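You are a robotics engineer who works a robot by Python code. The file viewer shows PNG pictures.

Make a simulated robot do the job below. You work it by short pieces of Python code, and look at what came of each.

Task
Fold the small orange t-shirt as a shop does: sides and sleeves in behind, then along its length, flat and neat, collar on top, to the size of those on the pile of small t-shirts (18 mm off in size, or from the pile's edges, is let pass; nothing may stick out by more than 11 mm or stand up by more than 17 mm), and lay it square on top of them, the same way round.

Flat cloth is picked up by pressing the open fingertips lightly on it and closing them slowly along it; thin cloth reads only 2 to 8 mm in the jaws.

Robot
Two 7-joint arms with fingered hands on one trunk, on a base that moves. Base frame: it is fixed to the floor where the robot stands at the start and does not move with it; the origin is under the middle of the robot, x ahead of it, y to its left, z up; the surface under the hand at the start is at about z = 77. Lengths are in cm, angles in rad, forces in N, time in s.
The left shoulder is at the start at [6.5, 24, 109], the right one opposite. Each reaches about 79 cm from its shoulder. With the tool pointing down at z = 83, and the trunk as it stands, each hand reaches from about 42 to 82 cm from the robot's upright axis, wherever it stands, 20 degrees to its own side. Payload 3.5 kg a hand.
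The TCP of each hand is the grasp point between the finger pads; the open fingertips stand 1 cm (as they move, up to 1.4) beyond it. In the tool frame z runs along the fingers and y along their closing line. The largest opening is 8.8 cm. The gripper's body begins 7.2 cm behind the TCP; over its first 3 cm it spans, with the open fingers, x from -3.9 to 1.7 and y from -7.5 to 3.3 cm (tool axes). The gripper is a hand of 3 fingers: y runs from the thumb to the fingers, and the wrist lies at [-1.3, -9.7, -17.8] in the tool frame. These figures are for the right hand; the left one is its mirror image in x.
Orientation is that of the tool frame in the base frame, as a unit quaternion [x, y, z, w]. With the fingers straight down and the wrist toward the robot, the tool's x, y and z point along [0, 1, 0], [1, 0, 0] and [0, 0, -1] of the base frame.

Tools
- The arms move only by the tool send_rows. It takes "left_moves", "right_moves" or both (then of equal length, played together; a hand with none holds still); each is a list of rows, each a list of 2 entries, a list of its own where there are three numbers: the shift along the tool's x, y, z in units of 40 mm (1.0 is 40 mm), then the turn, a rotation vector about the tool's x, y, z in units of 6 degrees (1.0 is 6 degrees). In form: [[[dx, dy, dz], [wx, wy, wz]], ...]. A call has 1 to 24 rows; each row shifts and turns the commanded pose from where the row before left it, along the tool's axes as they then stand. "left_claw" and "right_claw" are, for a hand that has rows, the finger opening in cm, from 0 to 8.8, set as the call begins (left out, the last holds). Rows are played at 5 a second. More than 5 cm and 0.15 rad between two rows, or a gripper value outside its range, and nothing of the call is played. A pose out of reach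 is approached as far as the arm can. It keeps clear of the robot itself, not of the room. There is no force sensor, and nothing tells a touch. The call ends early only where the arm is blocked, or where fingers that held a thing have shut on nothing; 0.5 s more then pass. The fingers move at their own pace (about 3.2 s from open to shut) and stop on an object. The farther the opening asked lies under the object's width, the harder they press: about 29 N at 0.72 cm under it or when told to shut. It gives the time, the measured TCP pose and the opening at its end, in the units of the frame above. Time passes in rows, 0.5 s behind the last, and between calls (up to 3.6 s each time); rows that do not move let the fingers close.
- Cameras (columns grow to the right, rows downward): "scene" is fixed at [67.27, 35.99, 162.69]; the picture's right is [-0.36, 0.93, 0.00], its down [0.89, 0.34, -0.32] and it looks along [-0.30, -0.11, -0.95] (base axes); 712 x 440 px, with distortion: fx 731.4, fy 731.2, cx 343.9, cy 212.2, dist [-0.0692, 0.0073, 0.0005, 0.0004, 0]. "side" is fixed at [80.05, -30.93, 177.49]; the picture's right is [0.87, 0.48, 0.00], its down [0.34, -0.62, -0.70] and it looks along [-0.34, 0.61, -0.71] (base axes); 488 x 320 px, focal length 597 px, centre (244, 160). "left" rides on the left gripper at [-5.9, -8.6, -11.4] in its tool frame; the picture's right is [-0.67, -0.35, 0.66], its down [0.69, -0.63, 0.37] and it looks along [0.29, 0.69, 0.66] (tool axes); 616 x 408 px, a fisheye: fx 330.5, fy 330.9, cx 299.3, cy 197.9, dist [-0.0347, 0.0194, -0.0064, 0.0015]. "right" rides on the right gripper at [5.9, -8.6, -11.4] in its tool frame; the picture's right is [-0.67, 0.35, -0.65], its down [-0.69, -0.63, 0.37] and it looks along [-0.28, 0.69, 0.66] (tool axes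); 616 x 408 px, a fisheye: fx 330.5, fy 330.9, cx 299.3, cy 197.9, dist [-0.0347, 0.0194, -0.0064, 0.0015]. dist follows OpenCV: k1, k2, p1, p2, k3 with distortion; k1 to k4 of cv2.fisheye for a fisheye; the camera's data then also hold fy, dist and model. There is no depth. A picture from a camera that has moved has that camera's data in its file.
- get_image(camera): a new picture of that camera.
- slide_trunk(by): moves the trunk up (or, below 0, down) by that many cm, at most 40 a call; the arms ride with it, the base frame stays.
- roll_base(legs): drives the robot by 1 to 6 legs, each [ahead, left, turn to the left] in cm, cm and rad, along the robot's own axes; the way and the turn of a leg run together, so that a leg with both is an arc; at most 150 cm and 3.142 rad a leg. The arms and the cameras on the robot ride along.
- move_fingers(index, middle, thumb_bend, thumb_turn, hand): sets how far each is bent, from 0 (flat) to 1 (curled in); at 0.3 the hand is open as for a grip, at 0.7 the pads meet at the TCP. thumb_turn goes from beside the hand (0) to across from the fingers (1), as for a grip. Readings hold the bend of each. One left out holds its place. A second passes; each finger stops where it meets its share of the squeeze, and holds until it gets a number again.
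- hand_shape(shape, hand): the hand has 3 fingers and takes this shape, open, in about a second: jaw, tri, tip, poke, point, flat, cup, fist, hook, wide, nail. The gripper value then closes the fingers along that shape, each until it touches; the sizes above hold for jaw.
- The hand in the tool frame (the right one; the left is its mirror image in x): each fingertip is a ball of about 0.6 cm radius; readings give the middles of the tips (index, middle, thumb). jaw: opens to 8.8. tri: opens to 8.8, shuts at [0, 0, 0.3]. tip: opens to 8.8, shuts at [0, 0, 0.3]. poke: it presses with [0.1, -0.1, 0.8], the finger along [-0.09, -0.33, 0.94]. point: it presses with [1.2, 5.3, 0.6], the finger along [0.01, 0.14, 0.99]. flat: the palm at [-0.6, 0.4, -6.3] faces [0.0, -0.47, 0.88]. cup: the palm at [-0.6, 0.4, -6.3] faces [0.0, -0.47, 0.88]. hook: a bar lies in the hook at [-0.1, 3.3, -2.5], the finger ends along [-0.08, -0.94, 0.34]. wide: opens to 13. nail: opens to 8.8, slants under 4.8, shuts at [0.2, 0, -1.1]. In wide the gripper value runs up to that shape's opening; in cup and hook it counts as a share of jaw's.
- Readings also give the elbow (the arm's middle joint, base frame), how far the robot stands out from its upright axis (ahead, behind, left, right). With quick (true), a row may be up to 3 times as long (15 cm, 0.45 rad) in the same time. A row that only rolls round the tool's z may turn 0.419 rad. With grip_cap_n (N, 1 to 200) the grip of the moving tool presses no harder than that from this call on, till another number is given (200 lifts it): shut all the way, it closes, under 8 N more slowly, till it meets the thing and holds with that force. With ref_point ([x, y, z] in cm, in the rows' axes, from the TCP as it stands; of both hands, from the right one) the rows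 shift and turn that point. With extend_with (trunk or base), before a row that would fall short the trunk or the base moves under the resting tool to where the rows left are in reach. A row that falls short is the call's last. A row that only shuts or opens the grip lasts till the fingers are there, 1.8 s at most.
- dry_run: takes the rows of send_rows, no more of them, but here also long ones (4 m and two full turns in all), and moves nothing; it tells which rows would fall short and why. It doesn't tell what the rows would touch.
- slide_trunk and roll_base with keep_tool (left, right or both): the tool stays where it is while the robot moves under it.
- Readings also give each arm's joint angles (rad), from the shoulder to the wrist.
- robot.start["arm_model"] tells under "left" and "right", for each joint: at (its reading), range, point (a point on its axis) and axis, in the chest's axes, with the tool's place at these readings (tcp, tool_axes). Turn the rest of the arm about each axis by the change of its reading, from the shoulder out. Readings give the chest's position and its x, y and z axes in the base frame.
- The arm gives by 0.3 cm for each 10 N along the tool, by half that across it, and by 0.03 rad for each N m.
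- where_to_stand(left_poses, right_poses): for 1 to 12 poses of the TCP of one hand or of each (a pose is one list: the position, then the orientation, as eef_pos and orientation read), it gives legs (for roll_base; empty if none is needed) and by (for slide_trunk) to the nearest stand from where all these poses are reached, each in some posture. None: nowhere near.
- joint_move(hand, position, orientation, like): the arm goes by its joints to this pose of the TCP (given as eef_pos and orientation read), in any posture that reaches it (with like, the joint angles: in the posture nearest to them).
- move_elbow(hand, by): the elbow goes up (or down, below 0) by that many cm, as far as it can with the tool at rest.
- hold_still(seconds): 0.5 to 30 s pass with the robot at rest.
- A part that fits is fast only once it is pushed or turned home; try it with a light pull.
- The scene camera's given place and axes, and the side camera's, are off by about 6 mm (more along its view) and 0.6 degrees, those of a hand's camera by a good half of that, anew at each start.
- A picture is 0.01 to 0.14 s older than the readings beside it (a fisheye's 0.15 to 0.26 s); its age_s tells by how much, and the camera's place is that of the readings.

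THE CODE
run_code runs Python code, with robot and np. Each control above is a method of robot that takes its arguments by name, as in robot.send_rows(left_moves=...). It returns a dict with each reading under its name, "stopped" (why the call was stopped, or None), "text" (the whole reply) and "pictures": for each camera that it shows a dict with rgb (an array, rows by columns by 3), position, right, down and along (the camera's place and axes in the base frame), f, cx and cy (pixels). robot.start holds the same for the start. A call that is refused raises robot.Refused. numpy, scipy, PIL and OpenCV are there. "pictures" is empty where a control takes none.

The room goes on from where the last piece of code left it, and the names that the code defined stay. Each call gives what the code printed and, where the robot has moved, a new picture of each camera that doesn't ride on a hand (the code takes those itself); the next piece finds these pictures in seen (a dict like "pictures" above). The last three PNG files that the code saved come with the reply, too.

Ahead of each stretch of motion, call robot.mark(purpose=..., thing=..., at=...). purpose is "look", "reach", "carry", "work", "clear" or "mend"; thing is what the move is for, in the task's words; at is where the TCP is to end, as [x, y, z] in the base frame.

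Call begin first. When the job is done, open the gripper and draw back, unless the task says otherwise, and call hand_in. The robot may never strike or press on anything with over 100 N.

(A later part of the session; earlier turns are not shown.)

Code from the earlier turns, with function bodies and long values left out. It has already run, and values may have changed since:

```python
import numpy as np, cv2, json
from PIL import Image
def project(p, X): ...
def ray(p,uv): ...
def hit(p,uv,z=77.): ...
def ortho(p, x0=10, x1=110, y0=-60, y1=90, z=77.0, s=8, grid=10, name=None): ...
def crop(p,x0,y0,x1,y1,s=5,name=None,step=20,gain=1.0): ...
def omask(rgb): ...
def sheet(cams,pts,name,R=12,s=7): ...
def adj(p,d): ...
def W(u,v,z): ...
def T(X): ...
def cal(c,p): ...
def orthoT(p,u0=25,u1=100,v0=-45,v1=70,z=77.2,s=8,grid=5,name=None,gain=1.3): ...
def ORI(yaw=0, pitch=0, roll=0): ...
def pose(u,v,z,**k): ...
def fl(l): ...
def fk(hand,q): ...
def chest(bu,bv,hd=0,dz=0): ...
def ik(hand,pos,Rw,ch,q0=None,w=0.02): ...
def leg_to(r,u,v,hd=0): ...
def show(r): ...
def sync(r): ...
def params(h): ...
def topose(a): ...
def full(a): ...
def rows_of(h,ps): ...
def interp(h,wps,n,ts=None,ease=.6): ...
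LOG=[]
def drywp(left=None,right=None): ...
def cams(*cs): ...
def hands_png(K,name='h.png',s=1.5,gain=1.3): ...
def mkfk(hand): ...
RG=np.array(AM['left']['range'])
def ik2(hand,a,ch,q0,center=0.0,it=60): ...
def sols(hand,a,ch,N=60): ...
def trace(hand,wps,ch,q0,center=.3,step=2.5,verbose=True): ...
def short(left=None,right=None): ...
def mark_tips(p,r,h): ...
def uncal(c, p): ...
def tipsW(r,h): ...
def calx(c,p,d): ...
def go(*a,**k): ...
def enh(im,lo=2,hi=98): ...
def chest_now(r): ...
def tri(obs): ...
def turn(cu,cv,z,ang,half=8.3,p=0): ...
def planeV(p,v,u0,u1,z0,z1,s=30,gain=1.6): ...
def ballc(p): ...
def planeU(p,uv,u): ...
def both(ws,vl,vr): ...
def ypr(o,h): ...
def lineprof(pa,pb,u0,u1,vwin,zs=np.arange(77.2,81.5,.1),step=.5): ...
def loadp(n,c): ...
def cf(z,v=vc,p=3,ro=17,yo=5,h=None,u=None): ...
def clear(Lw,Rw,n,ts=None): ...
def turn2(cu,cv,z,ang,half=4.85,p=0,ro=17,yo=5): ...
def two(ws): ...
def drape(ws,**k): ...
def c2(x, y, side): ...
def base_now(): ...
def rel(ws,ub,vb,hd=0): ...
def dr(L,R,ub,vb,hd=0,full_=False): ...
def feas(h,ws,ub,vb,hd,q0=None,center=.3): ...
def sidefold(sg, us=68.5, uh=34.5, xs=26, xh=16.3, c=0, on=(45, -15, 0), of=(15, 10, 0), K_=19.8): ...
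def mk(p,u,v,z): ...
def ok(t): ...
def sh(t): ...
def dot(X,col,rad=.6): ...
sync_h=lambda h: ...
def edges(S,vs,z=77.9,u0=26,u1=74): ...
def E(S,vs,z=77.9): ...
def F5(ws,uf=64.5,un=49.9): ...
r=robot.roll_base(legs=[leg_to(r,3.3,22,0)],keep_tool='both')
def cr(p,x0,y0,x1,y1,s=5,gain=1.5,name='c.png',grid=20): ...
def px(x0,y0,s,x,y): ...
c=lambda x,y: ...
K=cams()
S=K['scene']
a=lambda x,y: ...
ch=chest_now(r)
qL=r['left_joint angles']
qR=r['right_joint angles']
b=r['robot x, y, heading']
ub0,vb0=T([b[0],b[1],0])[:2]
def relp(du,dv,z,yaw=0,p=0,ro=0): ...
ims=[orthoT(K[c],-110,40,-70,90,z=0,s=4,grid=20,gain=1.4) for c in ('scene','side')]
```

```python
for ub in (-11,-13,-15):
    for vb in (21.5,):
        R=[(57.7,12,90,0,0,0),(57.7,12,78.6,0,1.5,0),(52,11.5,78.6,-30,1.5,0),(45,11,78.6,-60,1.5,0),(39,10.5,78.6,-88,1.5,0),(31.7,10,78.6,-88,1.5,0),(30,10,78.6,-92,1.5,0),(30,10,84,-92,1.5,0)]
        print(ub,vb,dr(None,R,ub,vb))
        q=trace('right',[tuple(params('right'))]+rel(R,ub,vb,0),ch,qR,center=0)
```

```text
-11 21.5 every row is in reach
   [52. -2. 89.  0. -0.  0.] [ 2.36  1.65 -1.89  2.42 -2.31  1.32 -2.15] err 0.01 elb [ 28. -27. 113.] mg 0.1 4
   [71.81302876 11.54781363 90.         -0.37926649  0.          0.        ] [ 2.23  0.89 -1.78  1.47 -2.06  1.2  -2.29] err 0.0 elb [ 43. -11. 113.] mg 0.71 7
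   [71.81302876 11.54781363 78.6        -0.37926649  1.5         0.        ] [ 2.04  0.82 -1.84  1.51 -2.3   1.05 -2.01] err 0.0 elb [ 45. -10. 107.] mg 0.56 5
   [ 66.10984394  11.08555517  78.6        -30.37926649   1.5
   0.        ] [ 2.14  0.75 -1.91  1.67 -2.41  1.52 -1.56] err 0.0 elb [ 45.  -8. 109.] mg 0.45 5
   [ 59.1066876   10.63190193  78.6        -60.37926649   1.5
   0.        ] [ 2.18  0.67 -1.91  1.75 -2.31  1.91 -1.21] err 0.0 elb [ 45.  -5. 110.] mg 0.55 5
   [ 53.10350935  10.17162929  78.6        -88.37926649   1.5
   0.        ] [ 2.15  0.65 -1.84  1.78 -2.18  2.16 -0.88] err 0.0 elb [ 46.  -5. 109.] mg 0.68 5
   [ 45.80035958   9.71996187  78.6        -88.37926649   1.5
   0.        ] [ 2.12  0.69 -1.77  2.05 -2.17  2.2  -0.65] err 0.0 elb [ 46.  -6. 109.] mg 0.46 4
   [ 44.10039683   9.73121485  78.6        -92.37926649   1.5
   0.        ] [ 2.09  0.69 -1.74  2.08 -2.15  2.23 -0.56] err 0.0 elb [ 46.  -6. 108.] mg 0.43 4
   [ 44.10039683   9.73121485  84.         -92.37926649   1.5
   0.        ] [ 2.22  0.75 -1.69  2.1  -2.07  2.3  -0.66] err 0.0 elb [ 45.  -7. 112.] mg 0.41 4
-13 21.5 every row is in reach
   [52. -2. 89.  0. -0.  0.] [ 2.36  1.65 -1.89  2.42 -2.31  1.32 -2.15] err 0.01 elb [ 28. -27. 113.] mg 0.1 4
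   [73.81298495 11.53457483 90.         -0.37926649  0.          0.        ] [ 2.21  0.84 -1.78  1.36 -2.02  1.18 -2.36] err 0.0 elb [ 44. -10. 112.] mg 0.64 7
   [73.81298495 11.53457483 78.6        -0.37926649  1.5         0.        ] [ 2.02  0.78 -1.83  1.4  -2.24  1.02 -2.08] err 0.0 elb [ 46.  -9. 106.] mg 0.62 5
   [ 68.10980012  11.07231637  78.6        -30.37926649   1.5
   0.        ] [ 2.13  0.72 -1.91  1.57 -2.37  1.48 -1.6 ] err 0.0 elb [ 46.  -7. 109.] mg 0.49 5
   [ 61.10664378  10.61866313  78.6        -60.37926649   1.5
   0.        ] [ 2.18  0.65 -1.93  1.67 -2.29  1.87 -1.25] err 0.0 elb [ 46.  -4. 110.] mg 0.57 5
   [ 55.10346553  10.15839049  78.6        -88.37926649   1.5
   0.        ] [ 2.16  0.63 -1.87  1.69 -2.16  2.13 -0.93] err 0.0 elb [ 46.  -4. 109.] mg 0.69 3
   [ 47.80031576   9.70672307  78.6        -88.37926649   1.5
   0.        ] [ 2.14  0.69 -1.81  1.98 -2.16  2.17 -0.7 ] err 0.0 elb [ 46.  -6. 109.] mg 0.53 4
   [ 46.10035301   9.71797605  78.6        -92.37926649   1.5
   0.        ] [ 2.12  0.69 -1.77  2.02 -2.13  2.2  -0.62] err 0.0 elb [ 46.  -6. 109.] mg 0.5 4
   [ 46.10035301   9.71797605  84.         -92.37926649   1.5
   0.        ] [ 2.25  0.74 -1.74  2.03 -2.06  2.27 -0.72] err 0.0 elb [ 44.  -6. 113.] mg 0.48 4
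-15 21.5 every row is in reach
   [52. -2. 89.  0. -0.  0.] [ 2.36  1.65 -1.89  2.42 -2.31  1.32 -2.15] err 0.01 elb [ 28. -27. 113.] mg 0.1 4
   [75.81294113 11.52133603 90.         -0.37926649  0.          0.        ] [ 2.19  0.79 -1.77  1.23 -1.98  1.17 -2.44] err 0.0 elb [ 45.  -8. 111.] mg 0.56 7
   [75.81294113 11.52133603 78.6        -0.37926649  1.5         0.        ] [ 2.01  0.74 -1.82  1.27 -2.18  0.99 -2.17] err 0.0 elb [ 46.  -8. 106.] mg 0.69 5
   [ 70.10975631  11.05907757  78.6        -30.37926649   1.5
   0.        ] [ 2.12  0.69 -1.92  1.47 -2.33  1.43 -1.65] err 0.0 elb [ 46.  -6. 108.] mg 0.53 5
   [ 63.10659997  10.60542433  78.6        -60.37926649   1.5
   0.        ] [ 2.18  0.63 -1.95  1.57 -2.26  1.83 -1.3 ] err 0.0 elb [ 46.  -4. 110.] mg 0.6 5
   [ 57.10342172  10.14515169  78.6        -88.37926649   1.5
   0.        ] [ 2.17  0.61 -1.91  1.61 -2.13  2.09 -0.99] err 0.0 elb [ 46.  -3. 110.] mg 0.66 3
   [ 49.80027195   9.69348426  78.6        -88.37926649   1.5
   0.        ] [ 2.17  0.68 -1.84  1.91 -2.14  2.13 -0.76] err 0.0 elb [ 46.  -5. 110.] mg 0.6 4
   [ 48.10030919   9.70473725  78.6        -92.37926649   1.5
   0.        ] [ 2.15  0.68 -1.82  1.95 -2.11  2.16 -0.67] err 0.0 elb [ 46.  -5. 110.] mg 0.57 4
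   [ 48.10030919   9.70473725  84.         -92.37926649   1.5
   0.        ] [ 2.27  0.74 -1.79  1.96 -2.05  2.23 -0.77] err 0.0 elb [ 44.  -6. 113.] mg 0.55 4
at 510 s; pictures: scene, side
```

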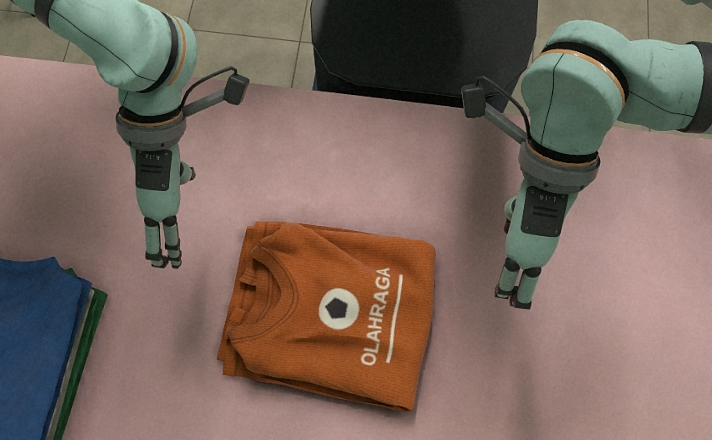

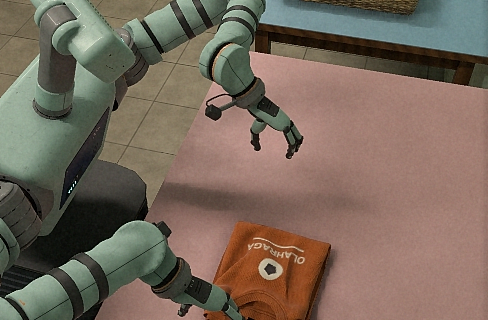

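```python
mk('reach',57.7,12,78.6)
r=robot.roll_base(legs=[leg_to(r,-13,21.5,0)]); LOG.append(r); sync(r); show(r)
go(None,[(52,9,88,0,1,0),(57.7,12.1,83.5,0,1.5,0),(57.7,12.1,80.5,0,1.5,0)],n=12)
go(None,[(57.7,12.1,78.6,0,1.5,0)],n=4)
K=cams()
hands_png(K,'h.png')
orthoT(K['scene'],40,76,-8,34,z=78.6,s=18,grid=2,name='o.png');
```

```text
t 512.1 stopped None
left [37.51 32.26 95.91] ypr [0.3 0.  0.2] open 4.96 bend [0.47, 0.47, 0.48, 1.0] 
    tips [[40.63, 31.77, 95.62], [40.54, 33.21, 95.63], [34.26, 32.22, 95.67]] 
    q [2.138, 1.176, -1.283, 2.19, 1.948, -1.848, 2.094] elb [ 22.3  61.8 112.7]
right [35.81 -1.88 88.94] ypr [ 0.6 -0.1  0.3] open 8.6 bend [0.3, 0.3, 0.3, 0.97] 
    tips [[40.83, -1.35, 88.79], [40.84, -2.65, 88.55], [30.81, -2.03, 88.86]] 
    q [2.361, 1.679, -1.892, 2.424, -2.3, 1.309, -2.162] elb [ 11.1 -27.4 112.8]
base [-13.3  21.7] 0.5 chest z 100.52
t 515.1 stopped None
left [37.45 32.32 95.97] ypr [ 0.3  0.2 -0. ] open 4.96 bend [0.47, 0.47, 0.48, 1.0] 
    tips [[40.57, 31.84, 95.69], [40.49, 33.28, 95.7], [34.2, 32.28, 95.72]] 
    q [2.143, 1.178, -1.281, 2.194, 1.951, -1.852, 2.1] elb [ 22.3  61.8 112.8]
right [57.63 12.2  80.52] ypr [ 0.1  1.5 -0.1] open 8.6 bend [0.3, 0.3, 0.3, 0.97] 
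    tips [[62.66, 12.7, 80.51], [62.66, 11.39, 80.29], [52.64, 12.1, 80.3]] 
    q [2.059, 0.812, -1.812, 1.421, -2.22, 1.051, -2.119] elb [ 28.9  -9.4 107.8]
base [-13.3  21.7] 0.5 chest z 100.49
  err right [-0.07  0.1   0.02]
t 516.1 stopped None
left [37.44 32.31 95.97] ypr [ 0.3  0.2 -0. ] open 4.96 bend [0.47, 0.47, 0.48, 1.0] 
    tips [[40.56, 31.83, 95.69], [40.47, 33.27, 95.7], [34.19, 32.28, 95.72]] 
    q [2.142, 1.178, -1.281, 2.194, 1.951, -1.852, 2.1] elb [ 22.3  61.8 112.8]
right [57.68 12.2  78.77] ypr [ 0.1  1.5 -0. ] open 8.6 bend [0.3, 0.3, 0.3, 0.97] 
    tips [[62.71, 12.69, 78.76], [62.71, 11.38, 78.53], [52.69, 12.1, 78.55]] 
    q [2.026, 0.796, -1.817, 1.408, -2.248, 1.028, -2.087] elb [ 29.2  -9.2 106.8]
base [-13.3  21.7] 0.5 chest z 100.49
  err right [-0.02  0.1   0.17]
at 518 s; pictures: scene, side, h.png, o.png
```

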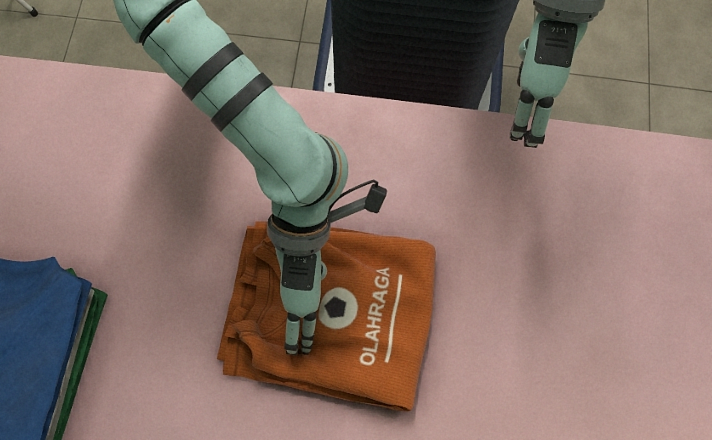

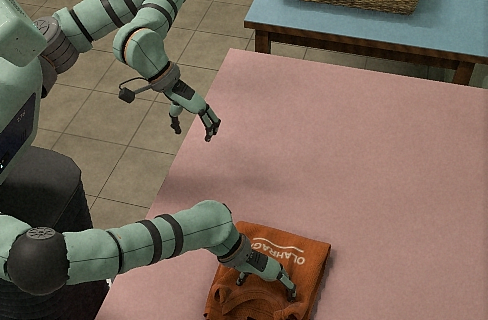

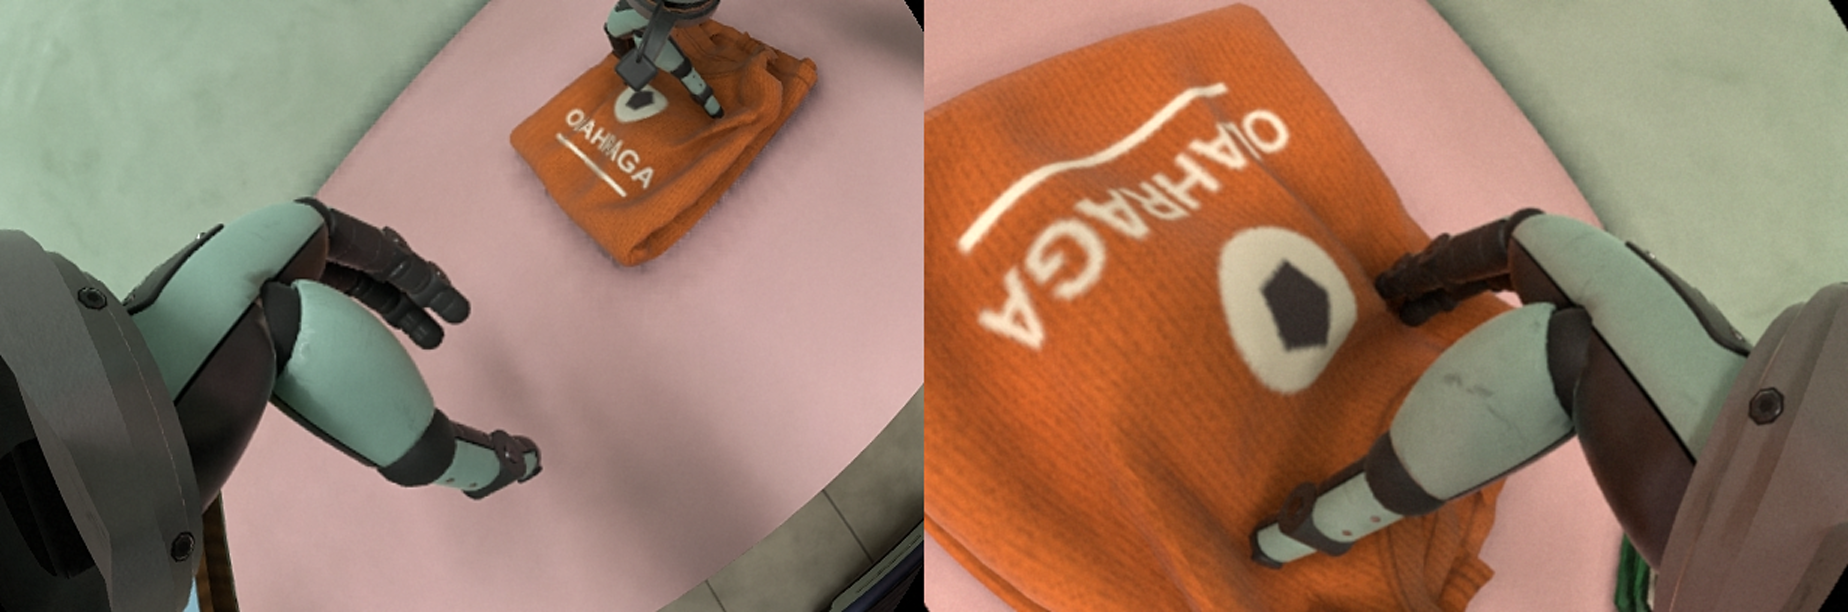

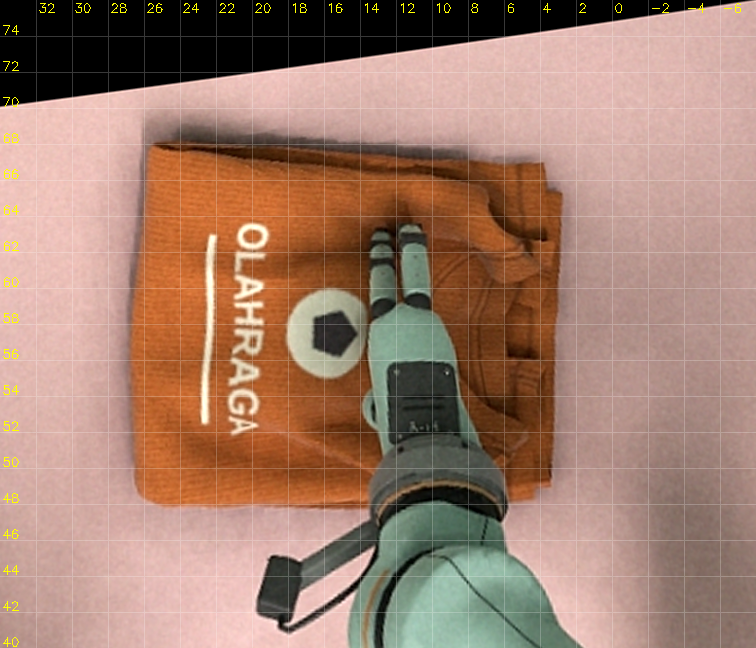

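```python
mk('carry',53,11.6,78.6)
go(None,[(53,11.6,78.6,-30,1.5,0)],n=10)
K=cams()
hands_png(K,'h.png')
orthoT(K['scene'],34,72,-8,34,z=78.6,s=18,grid=2,name='o.png');
```

```text
t 520.4 stopped None
left [37.44 32.33 95.96] ypr [ 0.3  0.2 -0. ] open 4.96 bend [0.47, 0.47, 0.48, 1.0] 
    tips [[40.57, 31.85, 95.68], [40.48, 33.29, 95.69], [34.19, 32.3, 95.71]] 
    q [2.142, 1.176, -1.281, 2.194, 1.951, -1.852, 2.1] elb [ 22.3  61.8 112.8]
right [53.   11.67 78.77] ypr [-29.9   1.5   0.1] open 7.6 bend [0.3, 0.3, 0.38, 0.98] 
    tips [[57.6, 9.58, 78.77], [56.89, 8.29, 78.67], [49.14, 14.02, 78.53]] 
    q [2.128, 0.723, -1.904, 1.536, -2.36, 1.468, -1.632] elb [ 29.3  -6.4 109. ]
base [-13.3  21.7] 0.5 chest z 100.48
  err right [-0.    0.07  0.17]
at 522 s; pictures: scene, side, h.png, o.png
```

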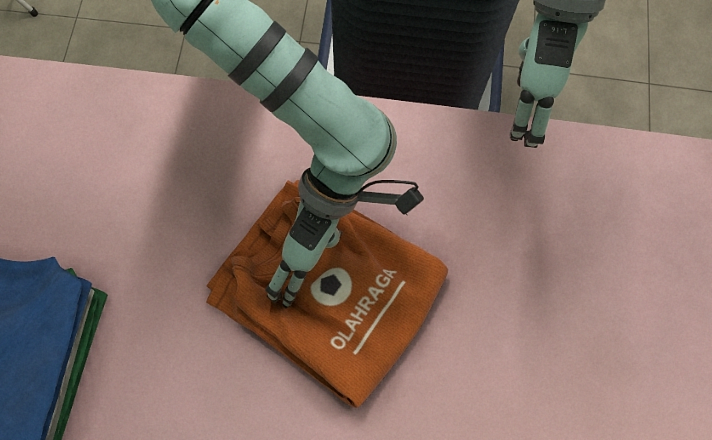

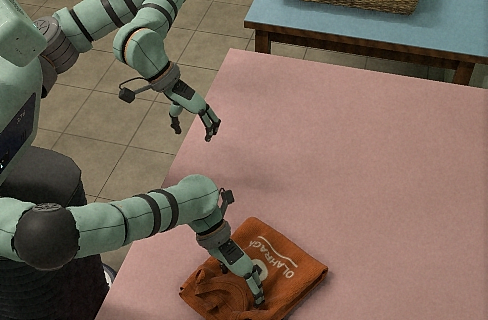

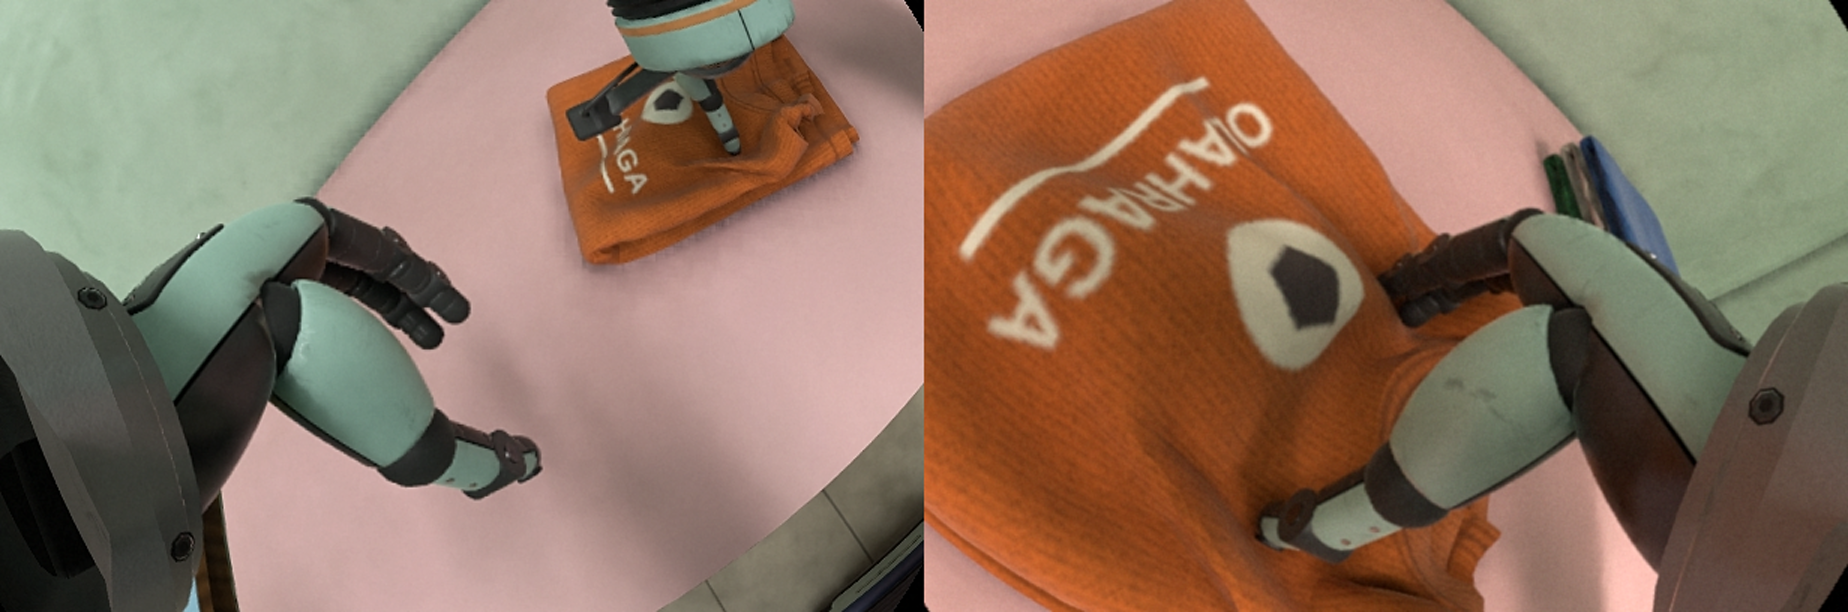

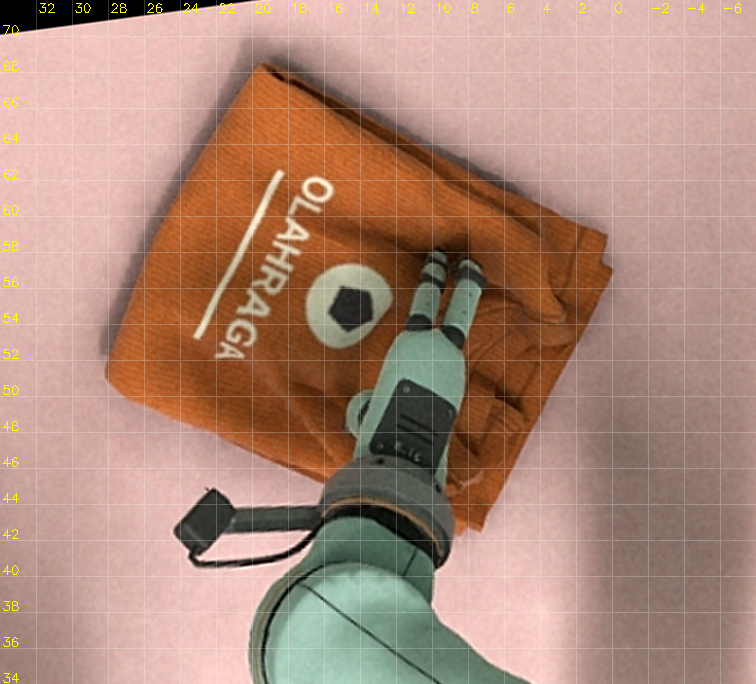

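```python
R=[(51,11.2,78.64,-62,1.5,0),(46,10.7,78.64,-90,1.5,0),(41,10.4,78.64,-95,1.5,0)]
print(short(None,R))
mk('carry',41,10.4,78.64)
go(None,R,n=22,ease=.4)
K=cams()
hands_png(K,'h.png')
orthoT(K['scene'],24,62,-10,32,z=78.6,s=18,grid=2,name='o.png');
```

```text
every row is in reach
t 530.0 stopped None
left [37.46 32.35 95.96] ypr [ 0.3  0.2 -0. ] open 4.96 bend [0.47, 0.47, 0.48, 1.0] 
    tips [[40.58, 31.87, 95.68], [40.49, 33.31, 95.69], [34.21, 32.31, 95.71]] 
    q [2.138, 1.176, -1.283, 2.194, 1.948, -1.85, 2.098] elb [ 22.3  61.8 112.8]
right [41.02 10.44 78.74] ypr [-94.9   1.7   0.1] open 7.48 bend [0.3, 0.3, 0.38, 0.97] 
    tips [[41.07, 5.39, 78.75], [39.75, 5.53, 78.58], [41.54, 15.05, 78.61]] 
    q [2.152, 0.609, -1.88, 1.559, -2.128, 2.164, -0.955] elb [ 29.6  -2.9 109.2]
base [-13.3  21.7] 0.5 chest z 100.59
  err right [0.02 0.04 0.1 ]
at 531 s; pictures: scene, side, h.png, o.png
```

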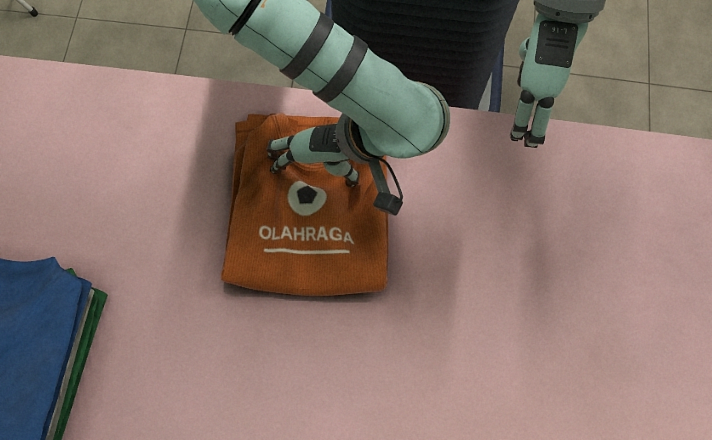

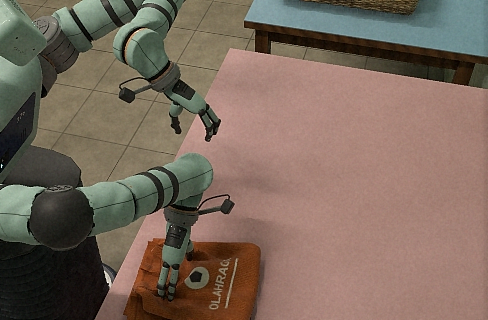

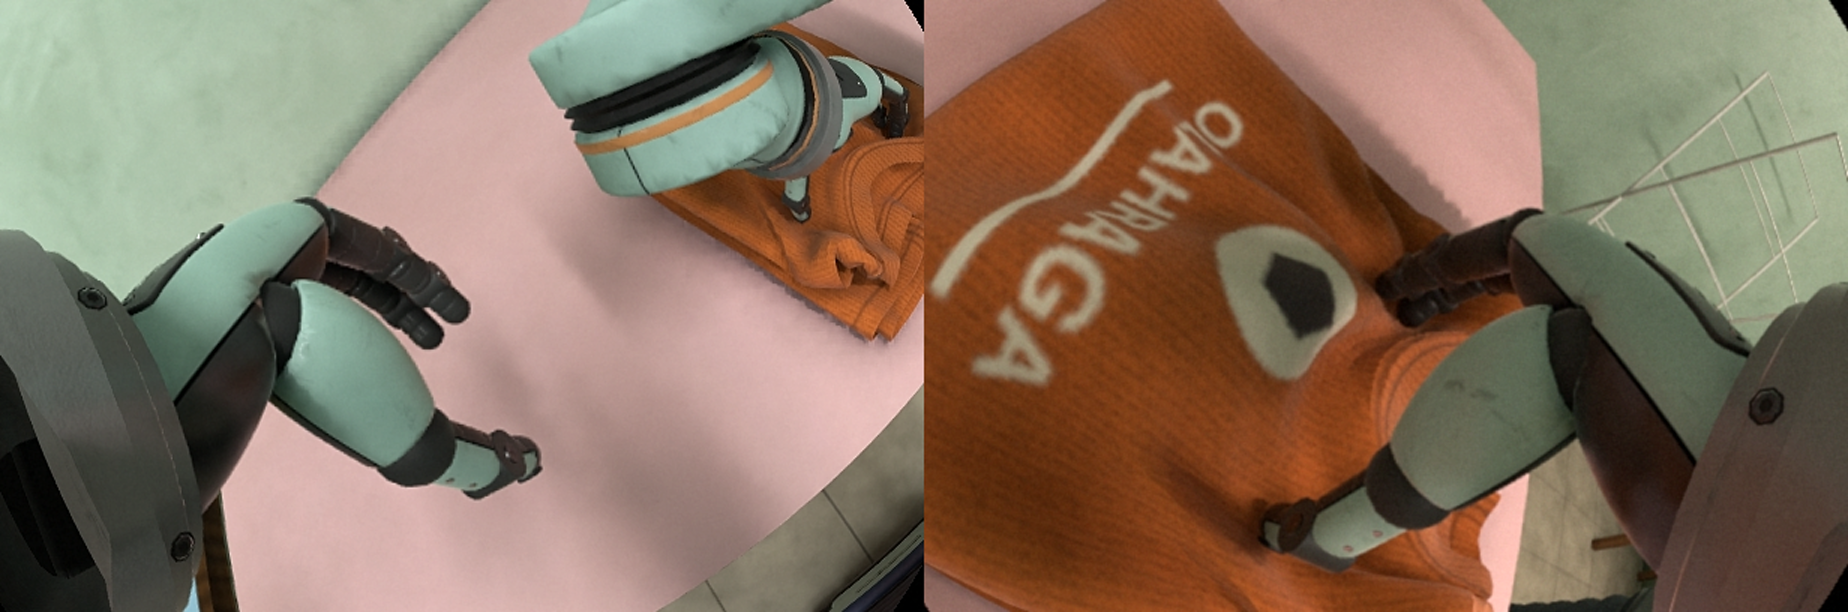

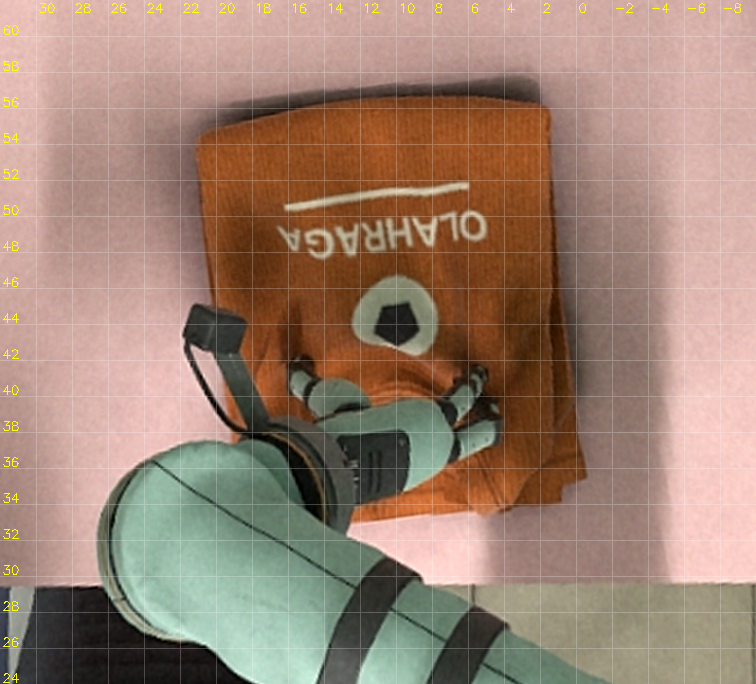

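```python
cr(K['left'],480,70,616,240,s=7,name='a.png',gain=1.8);cr(K['scene'],205,95,405,305,s=5,name='b.png',gain=1.7);cr(K['side'],110,225,280,320,s=7,name='c.png',gain=1.8);
```

```text
at 531 s; pictures: a.png, b.png, c.png
```

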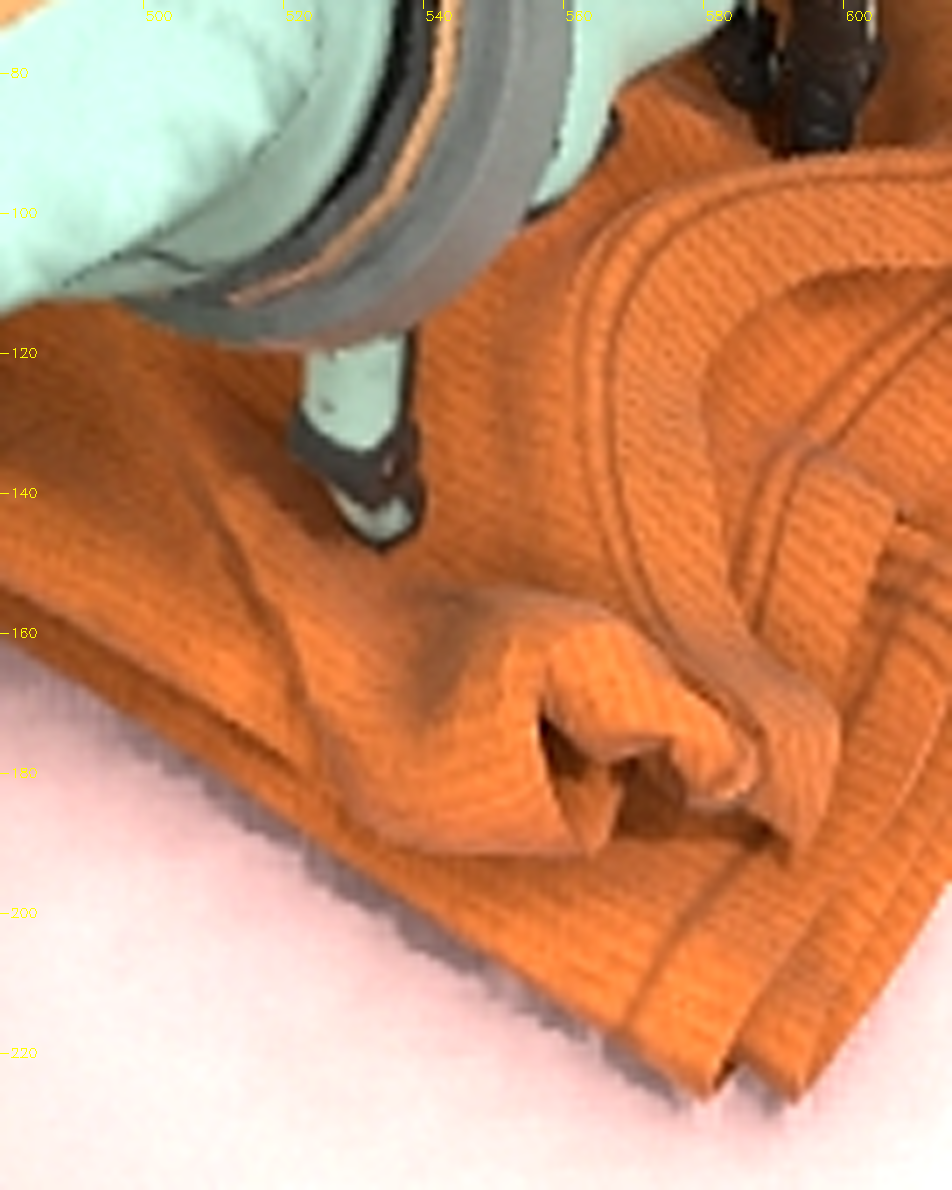

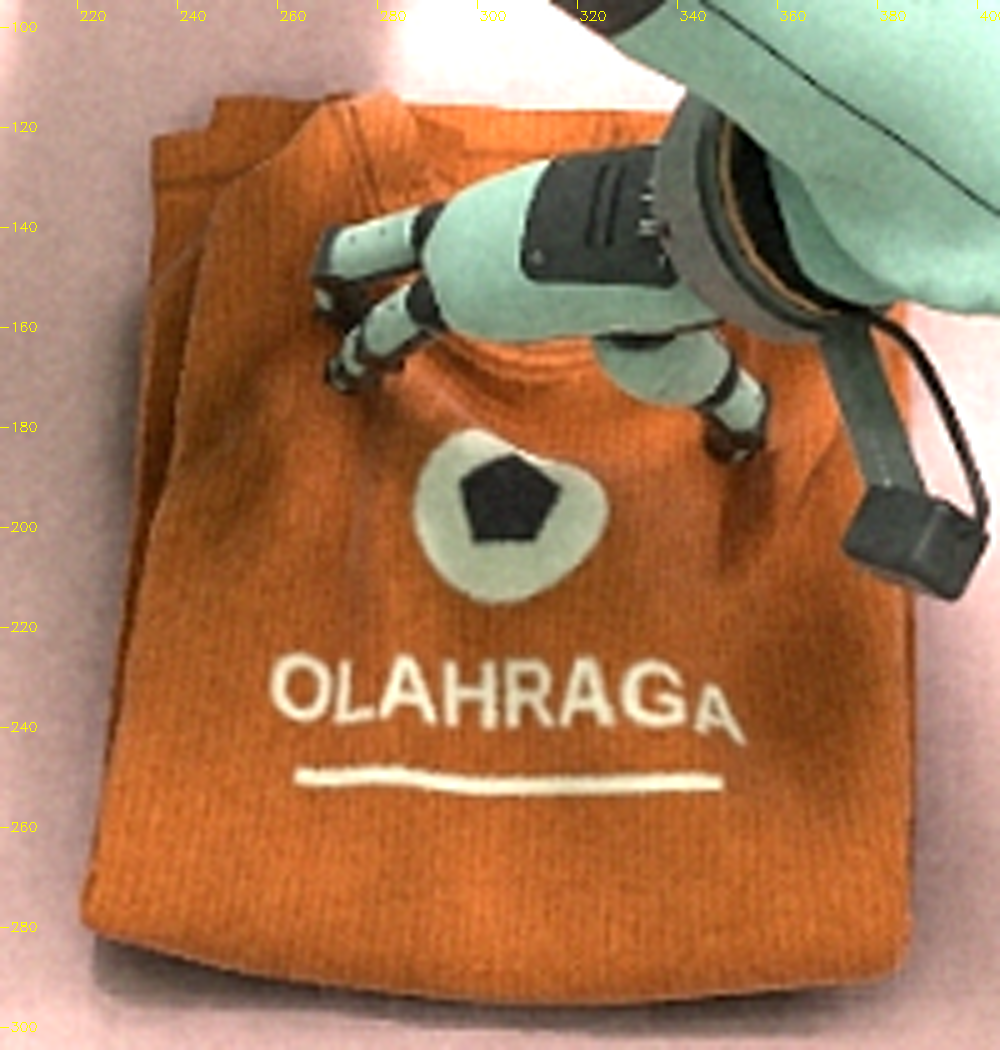

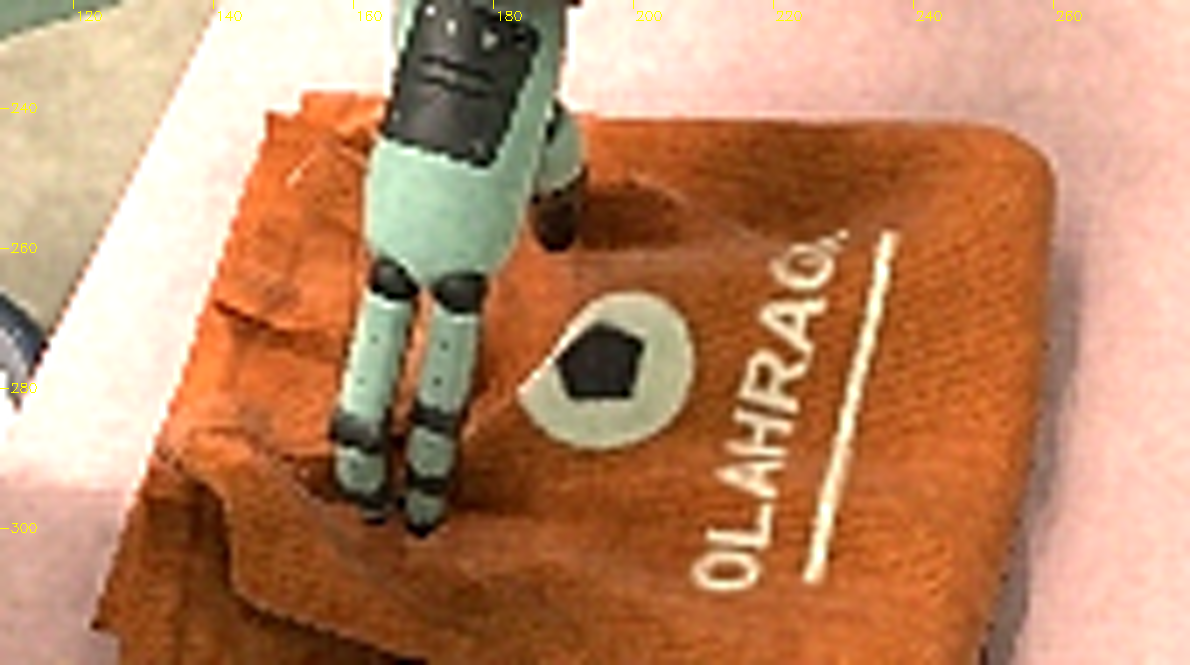

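```python
R=[(37.5,10.2,78.62,-102,1.5,0),(31.7,10.0,78.62,-103,1.5,0)]
print(short(None,R+[(31.7,10,83,-103,1.5,0),(36,-3,90,-50,1.5,0)]))
mk('carry',31.7,10,78.62)
go(None,R,n=13,ease=.5)
K=cams()
hands_png(K,'h.png')
orthoT(K['scene'],16,54,-10,32,z=78.0,s=18,grid=2,name='o.png');
```

```text
every row is in reach
t 538.7 stopped None
left [37.45 32.34 95.96] ypr [ 0.3  0.2 -0. ] open 4.96 bend [0.47, 0.47, 0.48, 1.0] 
    tips [[40.58, 31.86, 95.68], [40.49, 33.3, 95.69], [34.21, 32.3, 95.71]] 
    q [2.138, 1.176, -1.283, 2.192, 1.946, -1.848, 2.098] elb [ 22.3  61.8 112.8]
right [31.7  10.12 78.66] ypr [-1.027e+02  1.400e+00  1.000e-01] open 7.52 bend [0.3, 0.3, 0.38, 0.97] 
    tips [[31.06, 5.11, 78.64], [29.77, 5.42, 78.47], [32.84, 14.62, 78.56]] 
    q [2.101, 0.698, -1.765, 1.901, -2.07, 2.218, -0.576] elb [ 29.5  -5.7 108.6]
base [-13.3  21.7] 0.5 chest z 100.59
  err right [-0.    0.12  0.04]
at 540 s; pictures: scene, side, h.png, o.png
```

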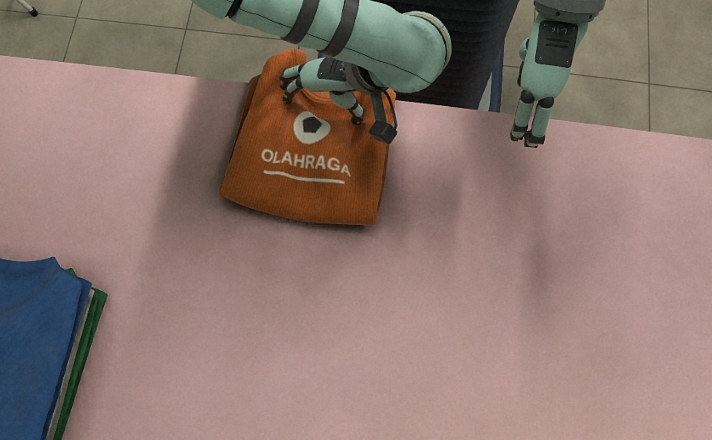

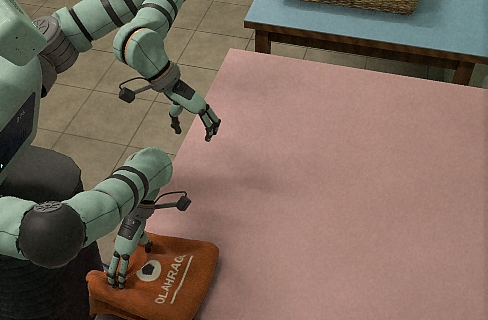

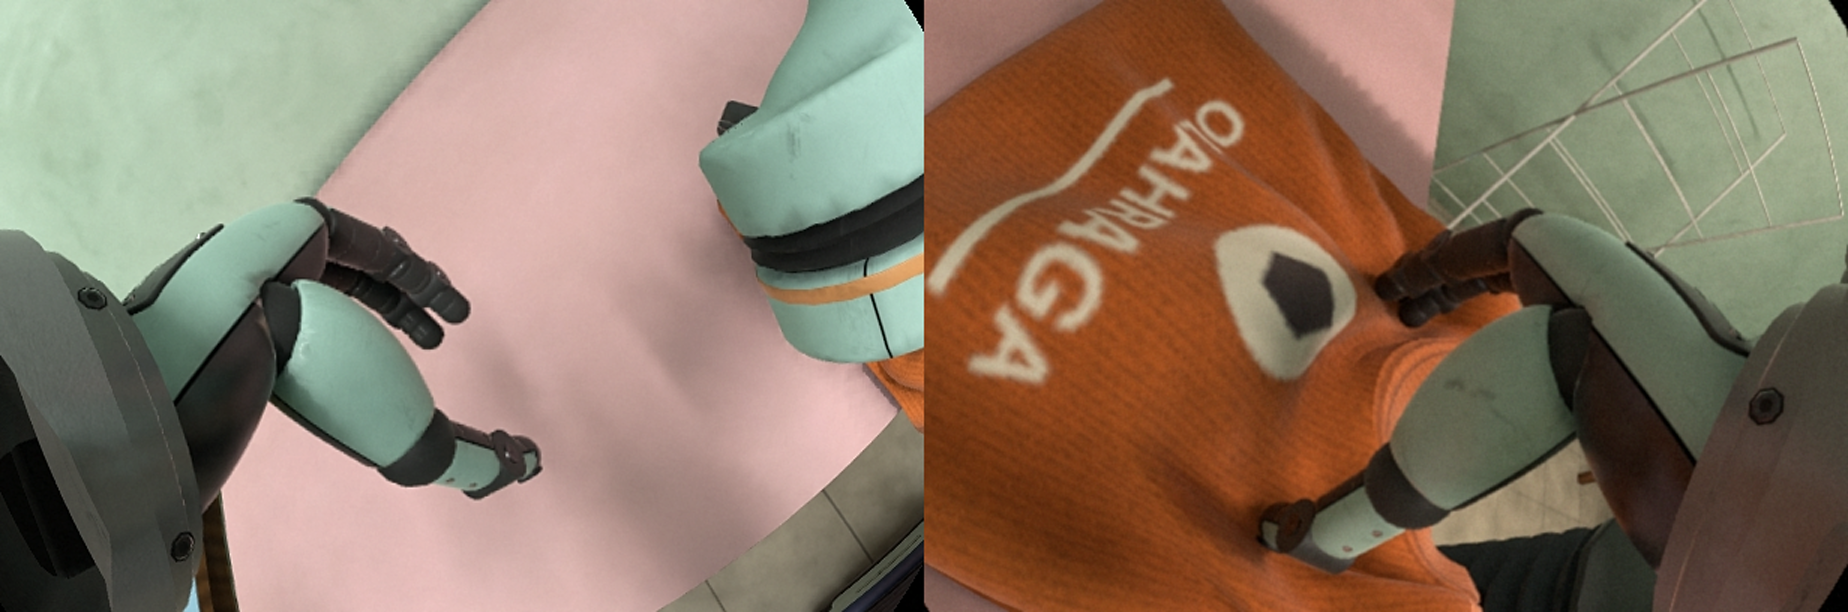

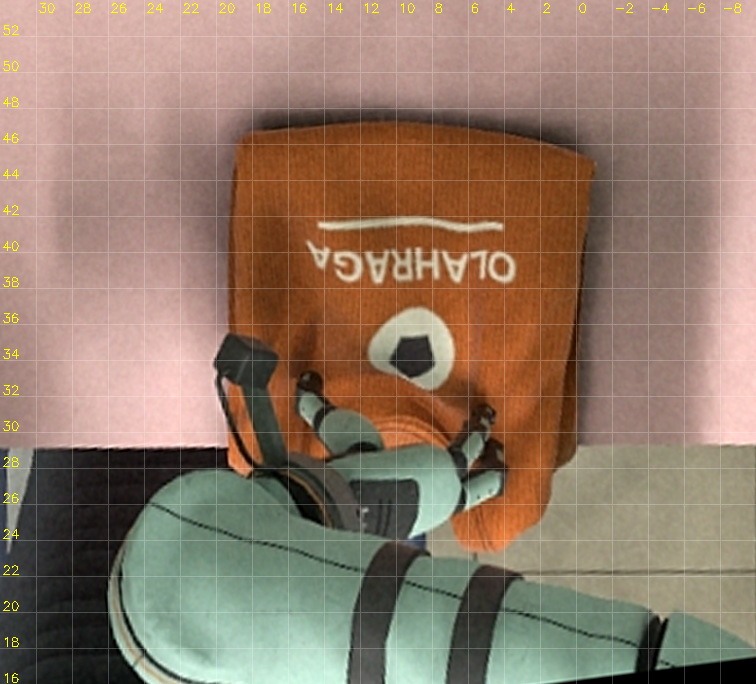

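```python
R=[(31.7,10,82,-103,1.5,0),(35,4,90,-80,1.5,0),(42,-6,99,-30,5,0)]
print(short(None,R))
mk('clear',42,-6,99)
go(None,R,n=16,ease=.4)
K=cams()
hands_png(K,'h.png')
orthoT(K['scene'],16,54,-10,32,z=78.5,s=20,grid=2,name='o.png');cr(K['side'],60,200,250,320,s=6,name='c.png',gain=1.8);
```

```text
every row is in reach
t 546.6 stopped None
left [37.46 32.27 95.96] ypr [0.3 0.1 0.1] open 4.96 bend [0.47, 0.47, 0.48, 1.0] 
    tips [[40.58, 31.78, 95.67], [40.49, 33.22, 95.69], [34.21, 32.23, 95.71]] 
    q [2.142, 1.176, -1.281, 2.19, 1.95, -1.85, 2.096] elb [ 22.3  61.8 112.8]
right [41.97 -5.97 99.06] ypr [-30.1   5.3   0. ] open 8.8 bend [0.3, 0.3, 0.3, 0.97] 
    tips [[46.55, -8.08, 99.39], [45.78, -9.37, 99.2], [37.66, -3.49, 98.51]] 
    q [2.683, 1.497, -2.019, 2.107, -2.302, 1.724, -2.07] elb [ 12.9 -23.7 118. ]
base [-13.3  21.7] 0.5 chest z 100.49
  err right [-0.03  0.03  0.06]
at 547 s; pictures: scene, side, h.png, o.png, c.png
```

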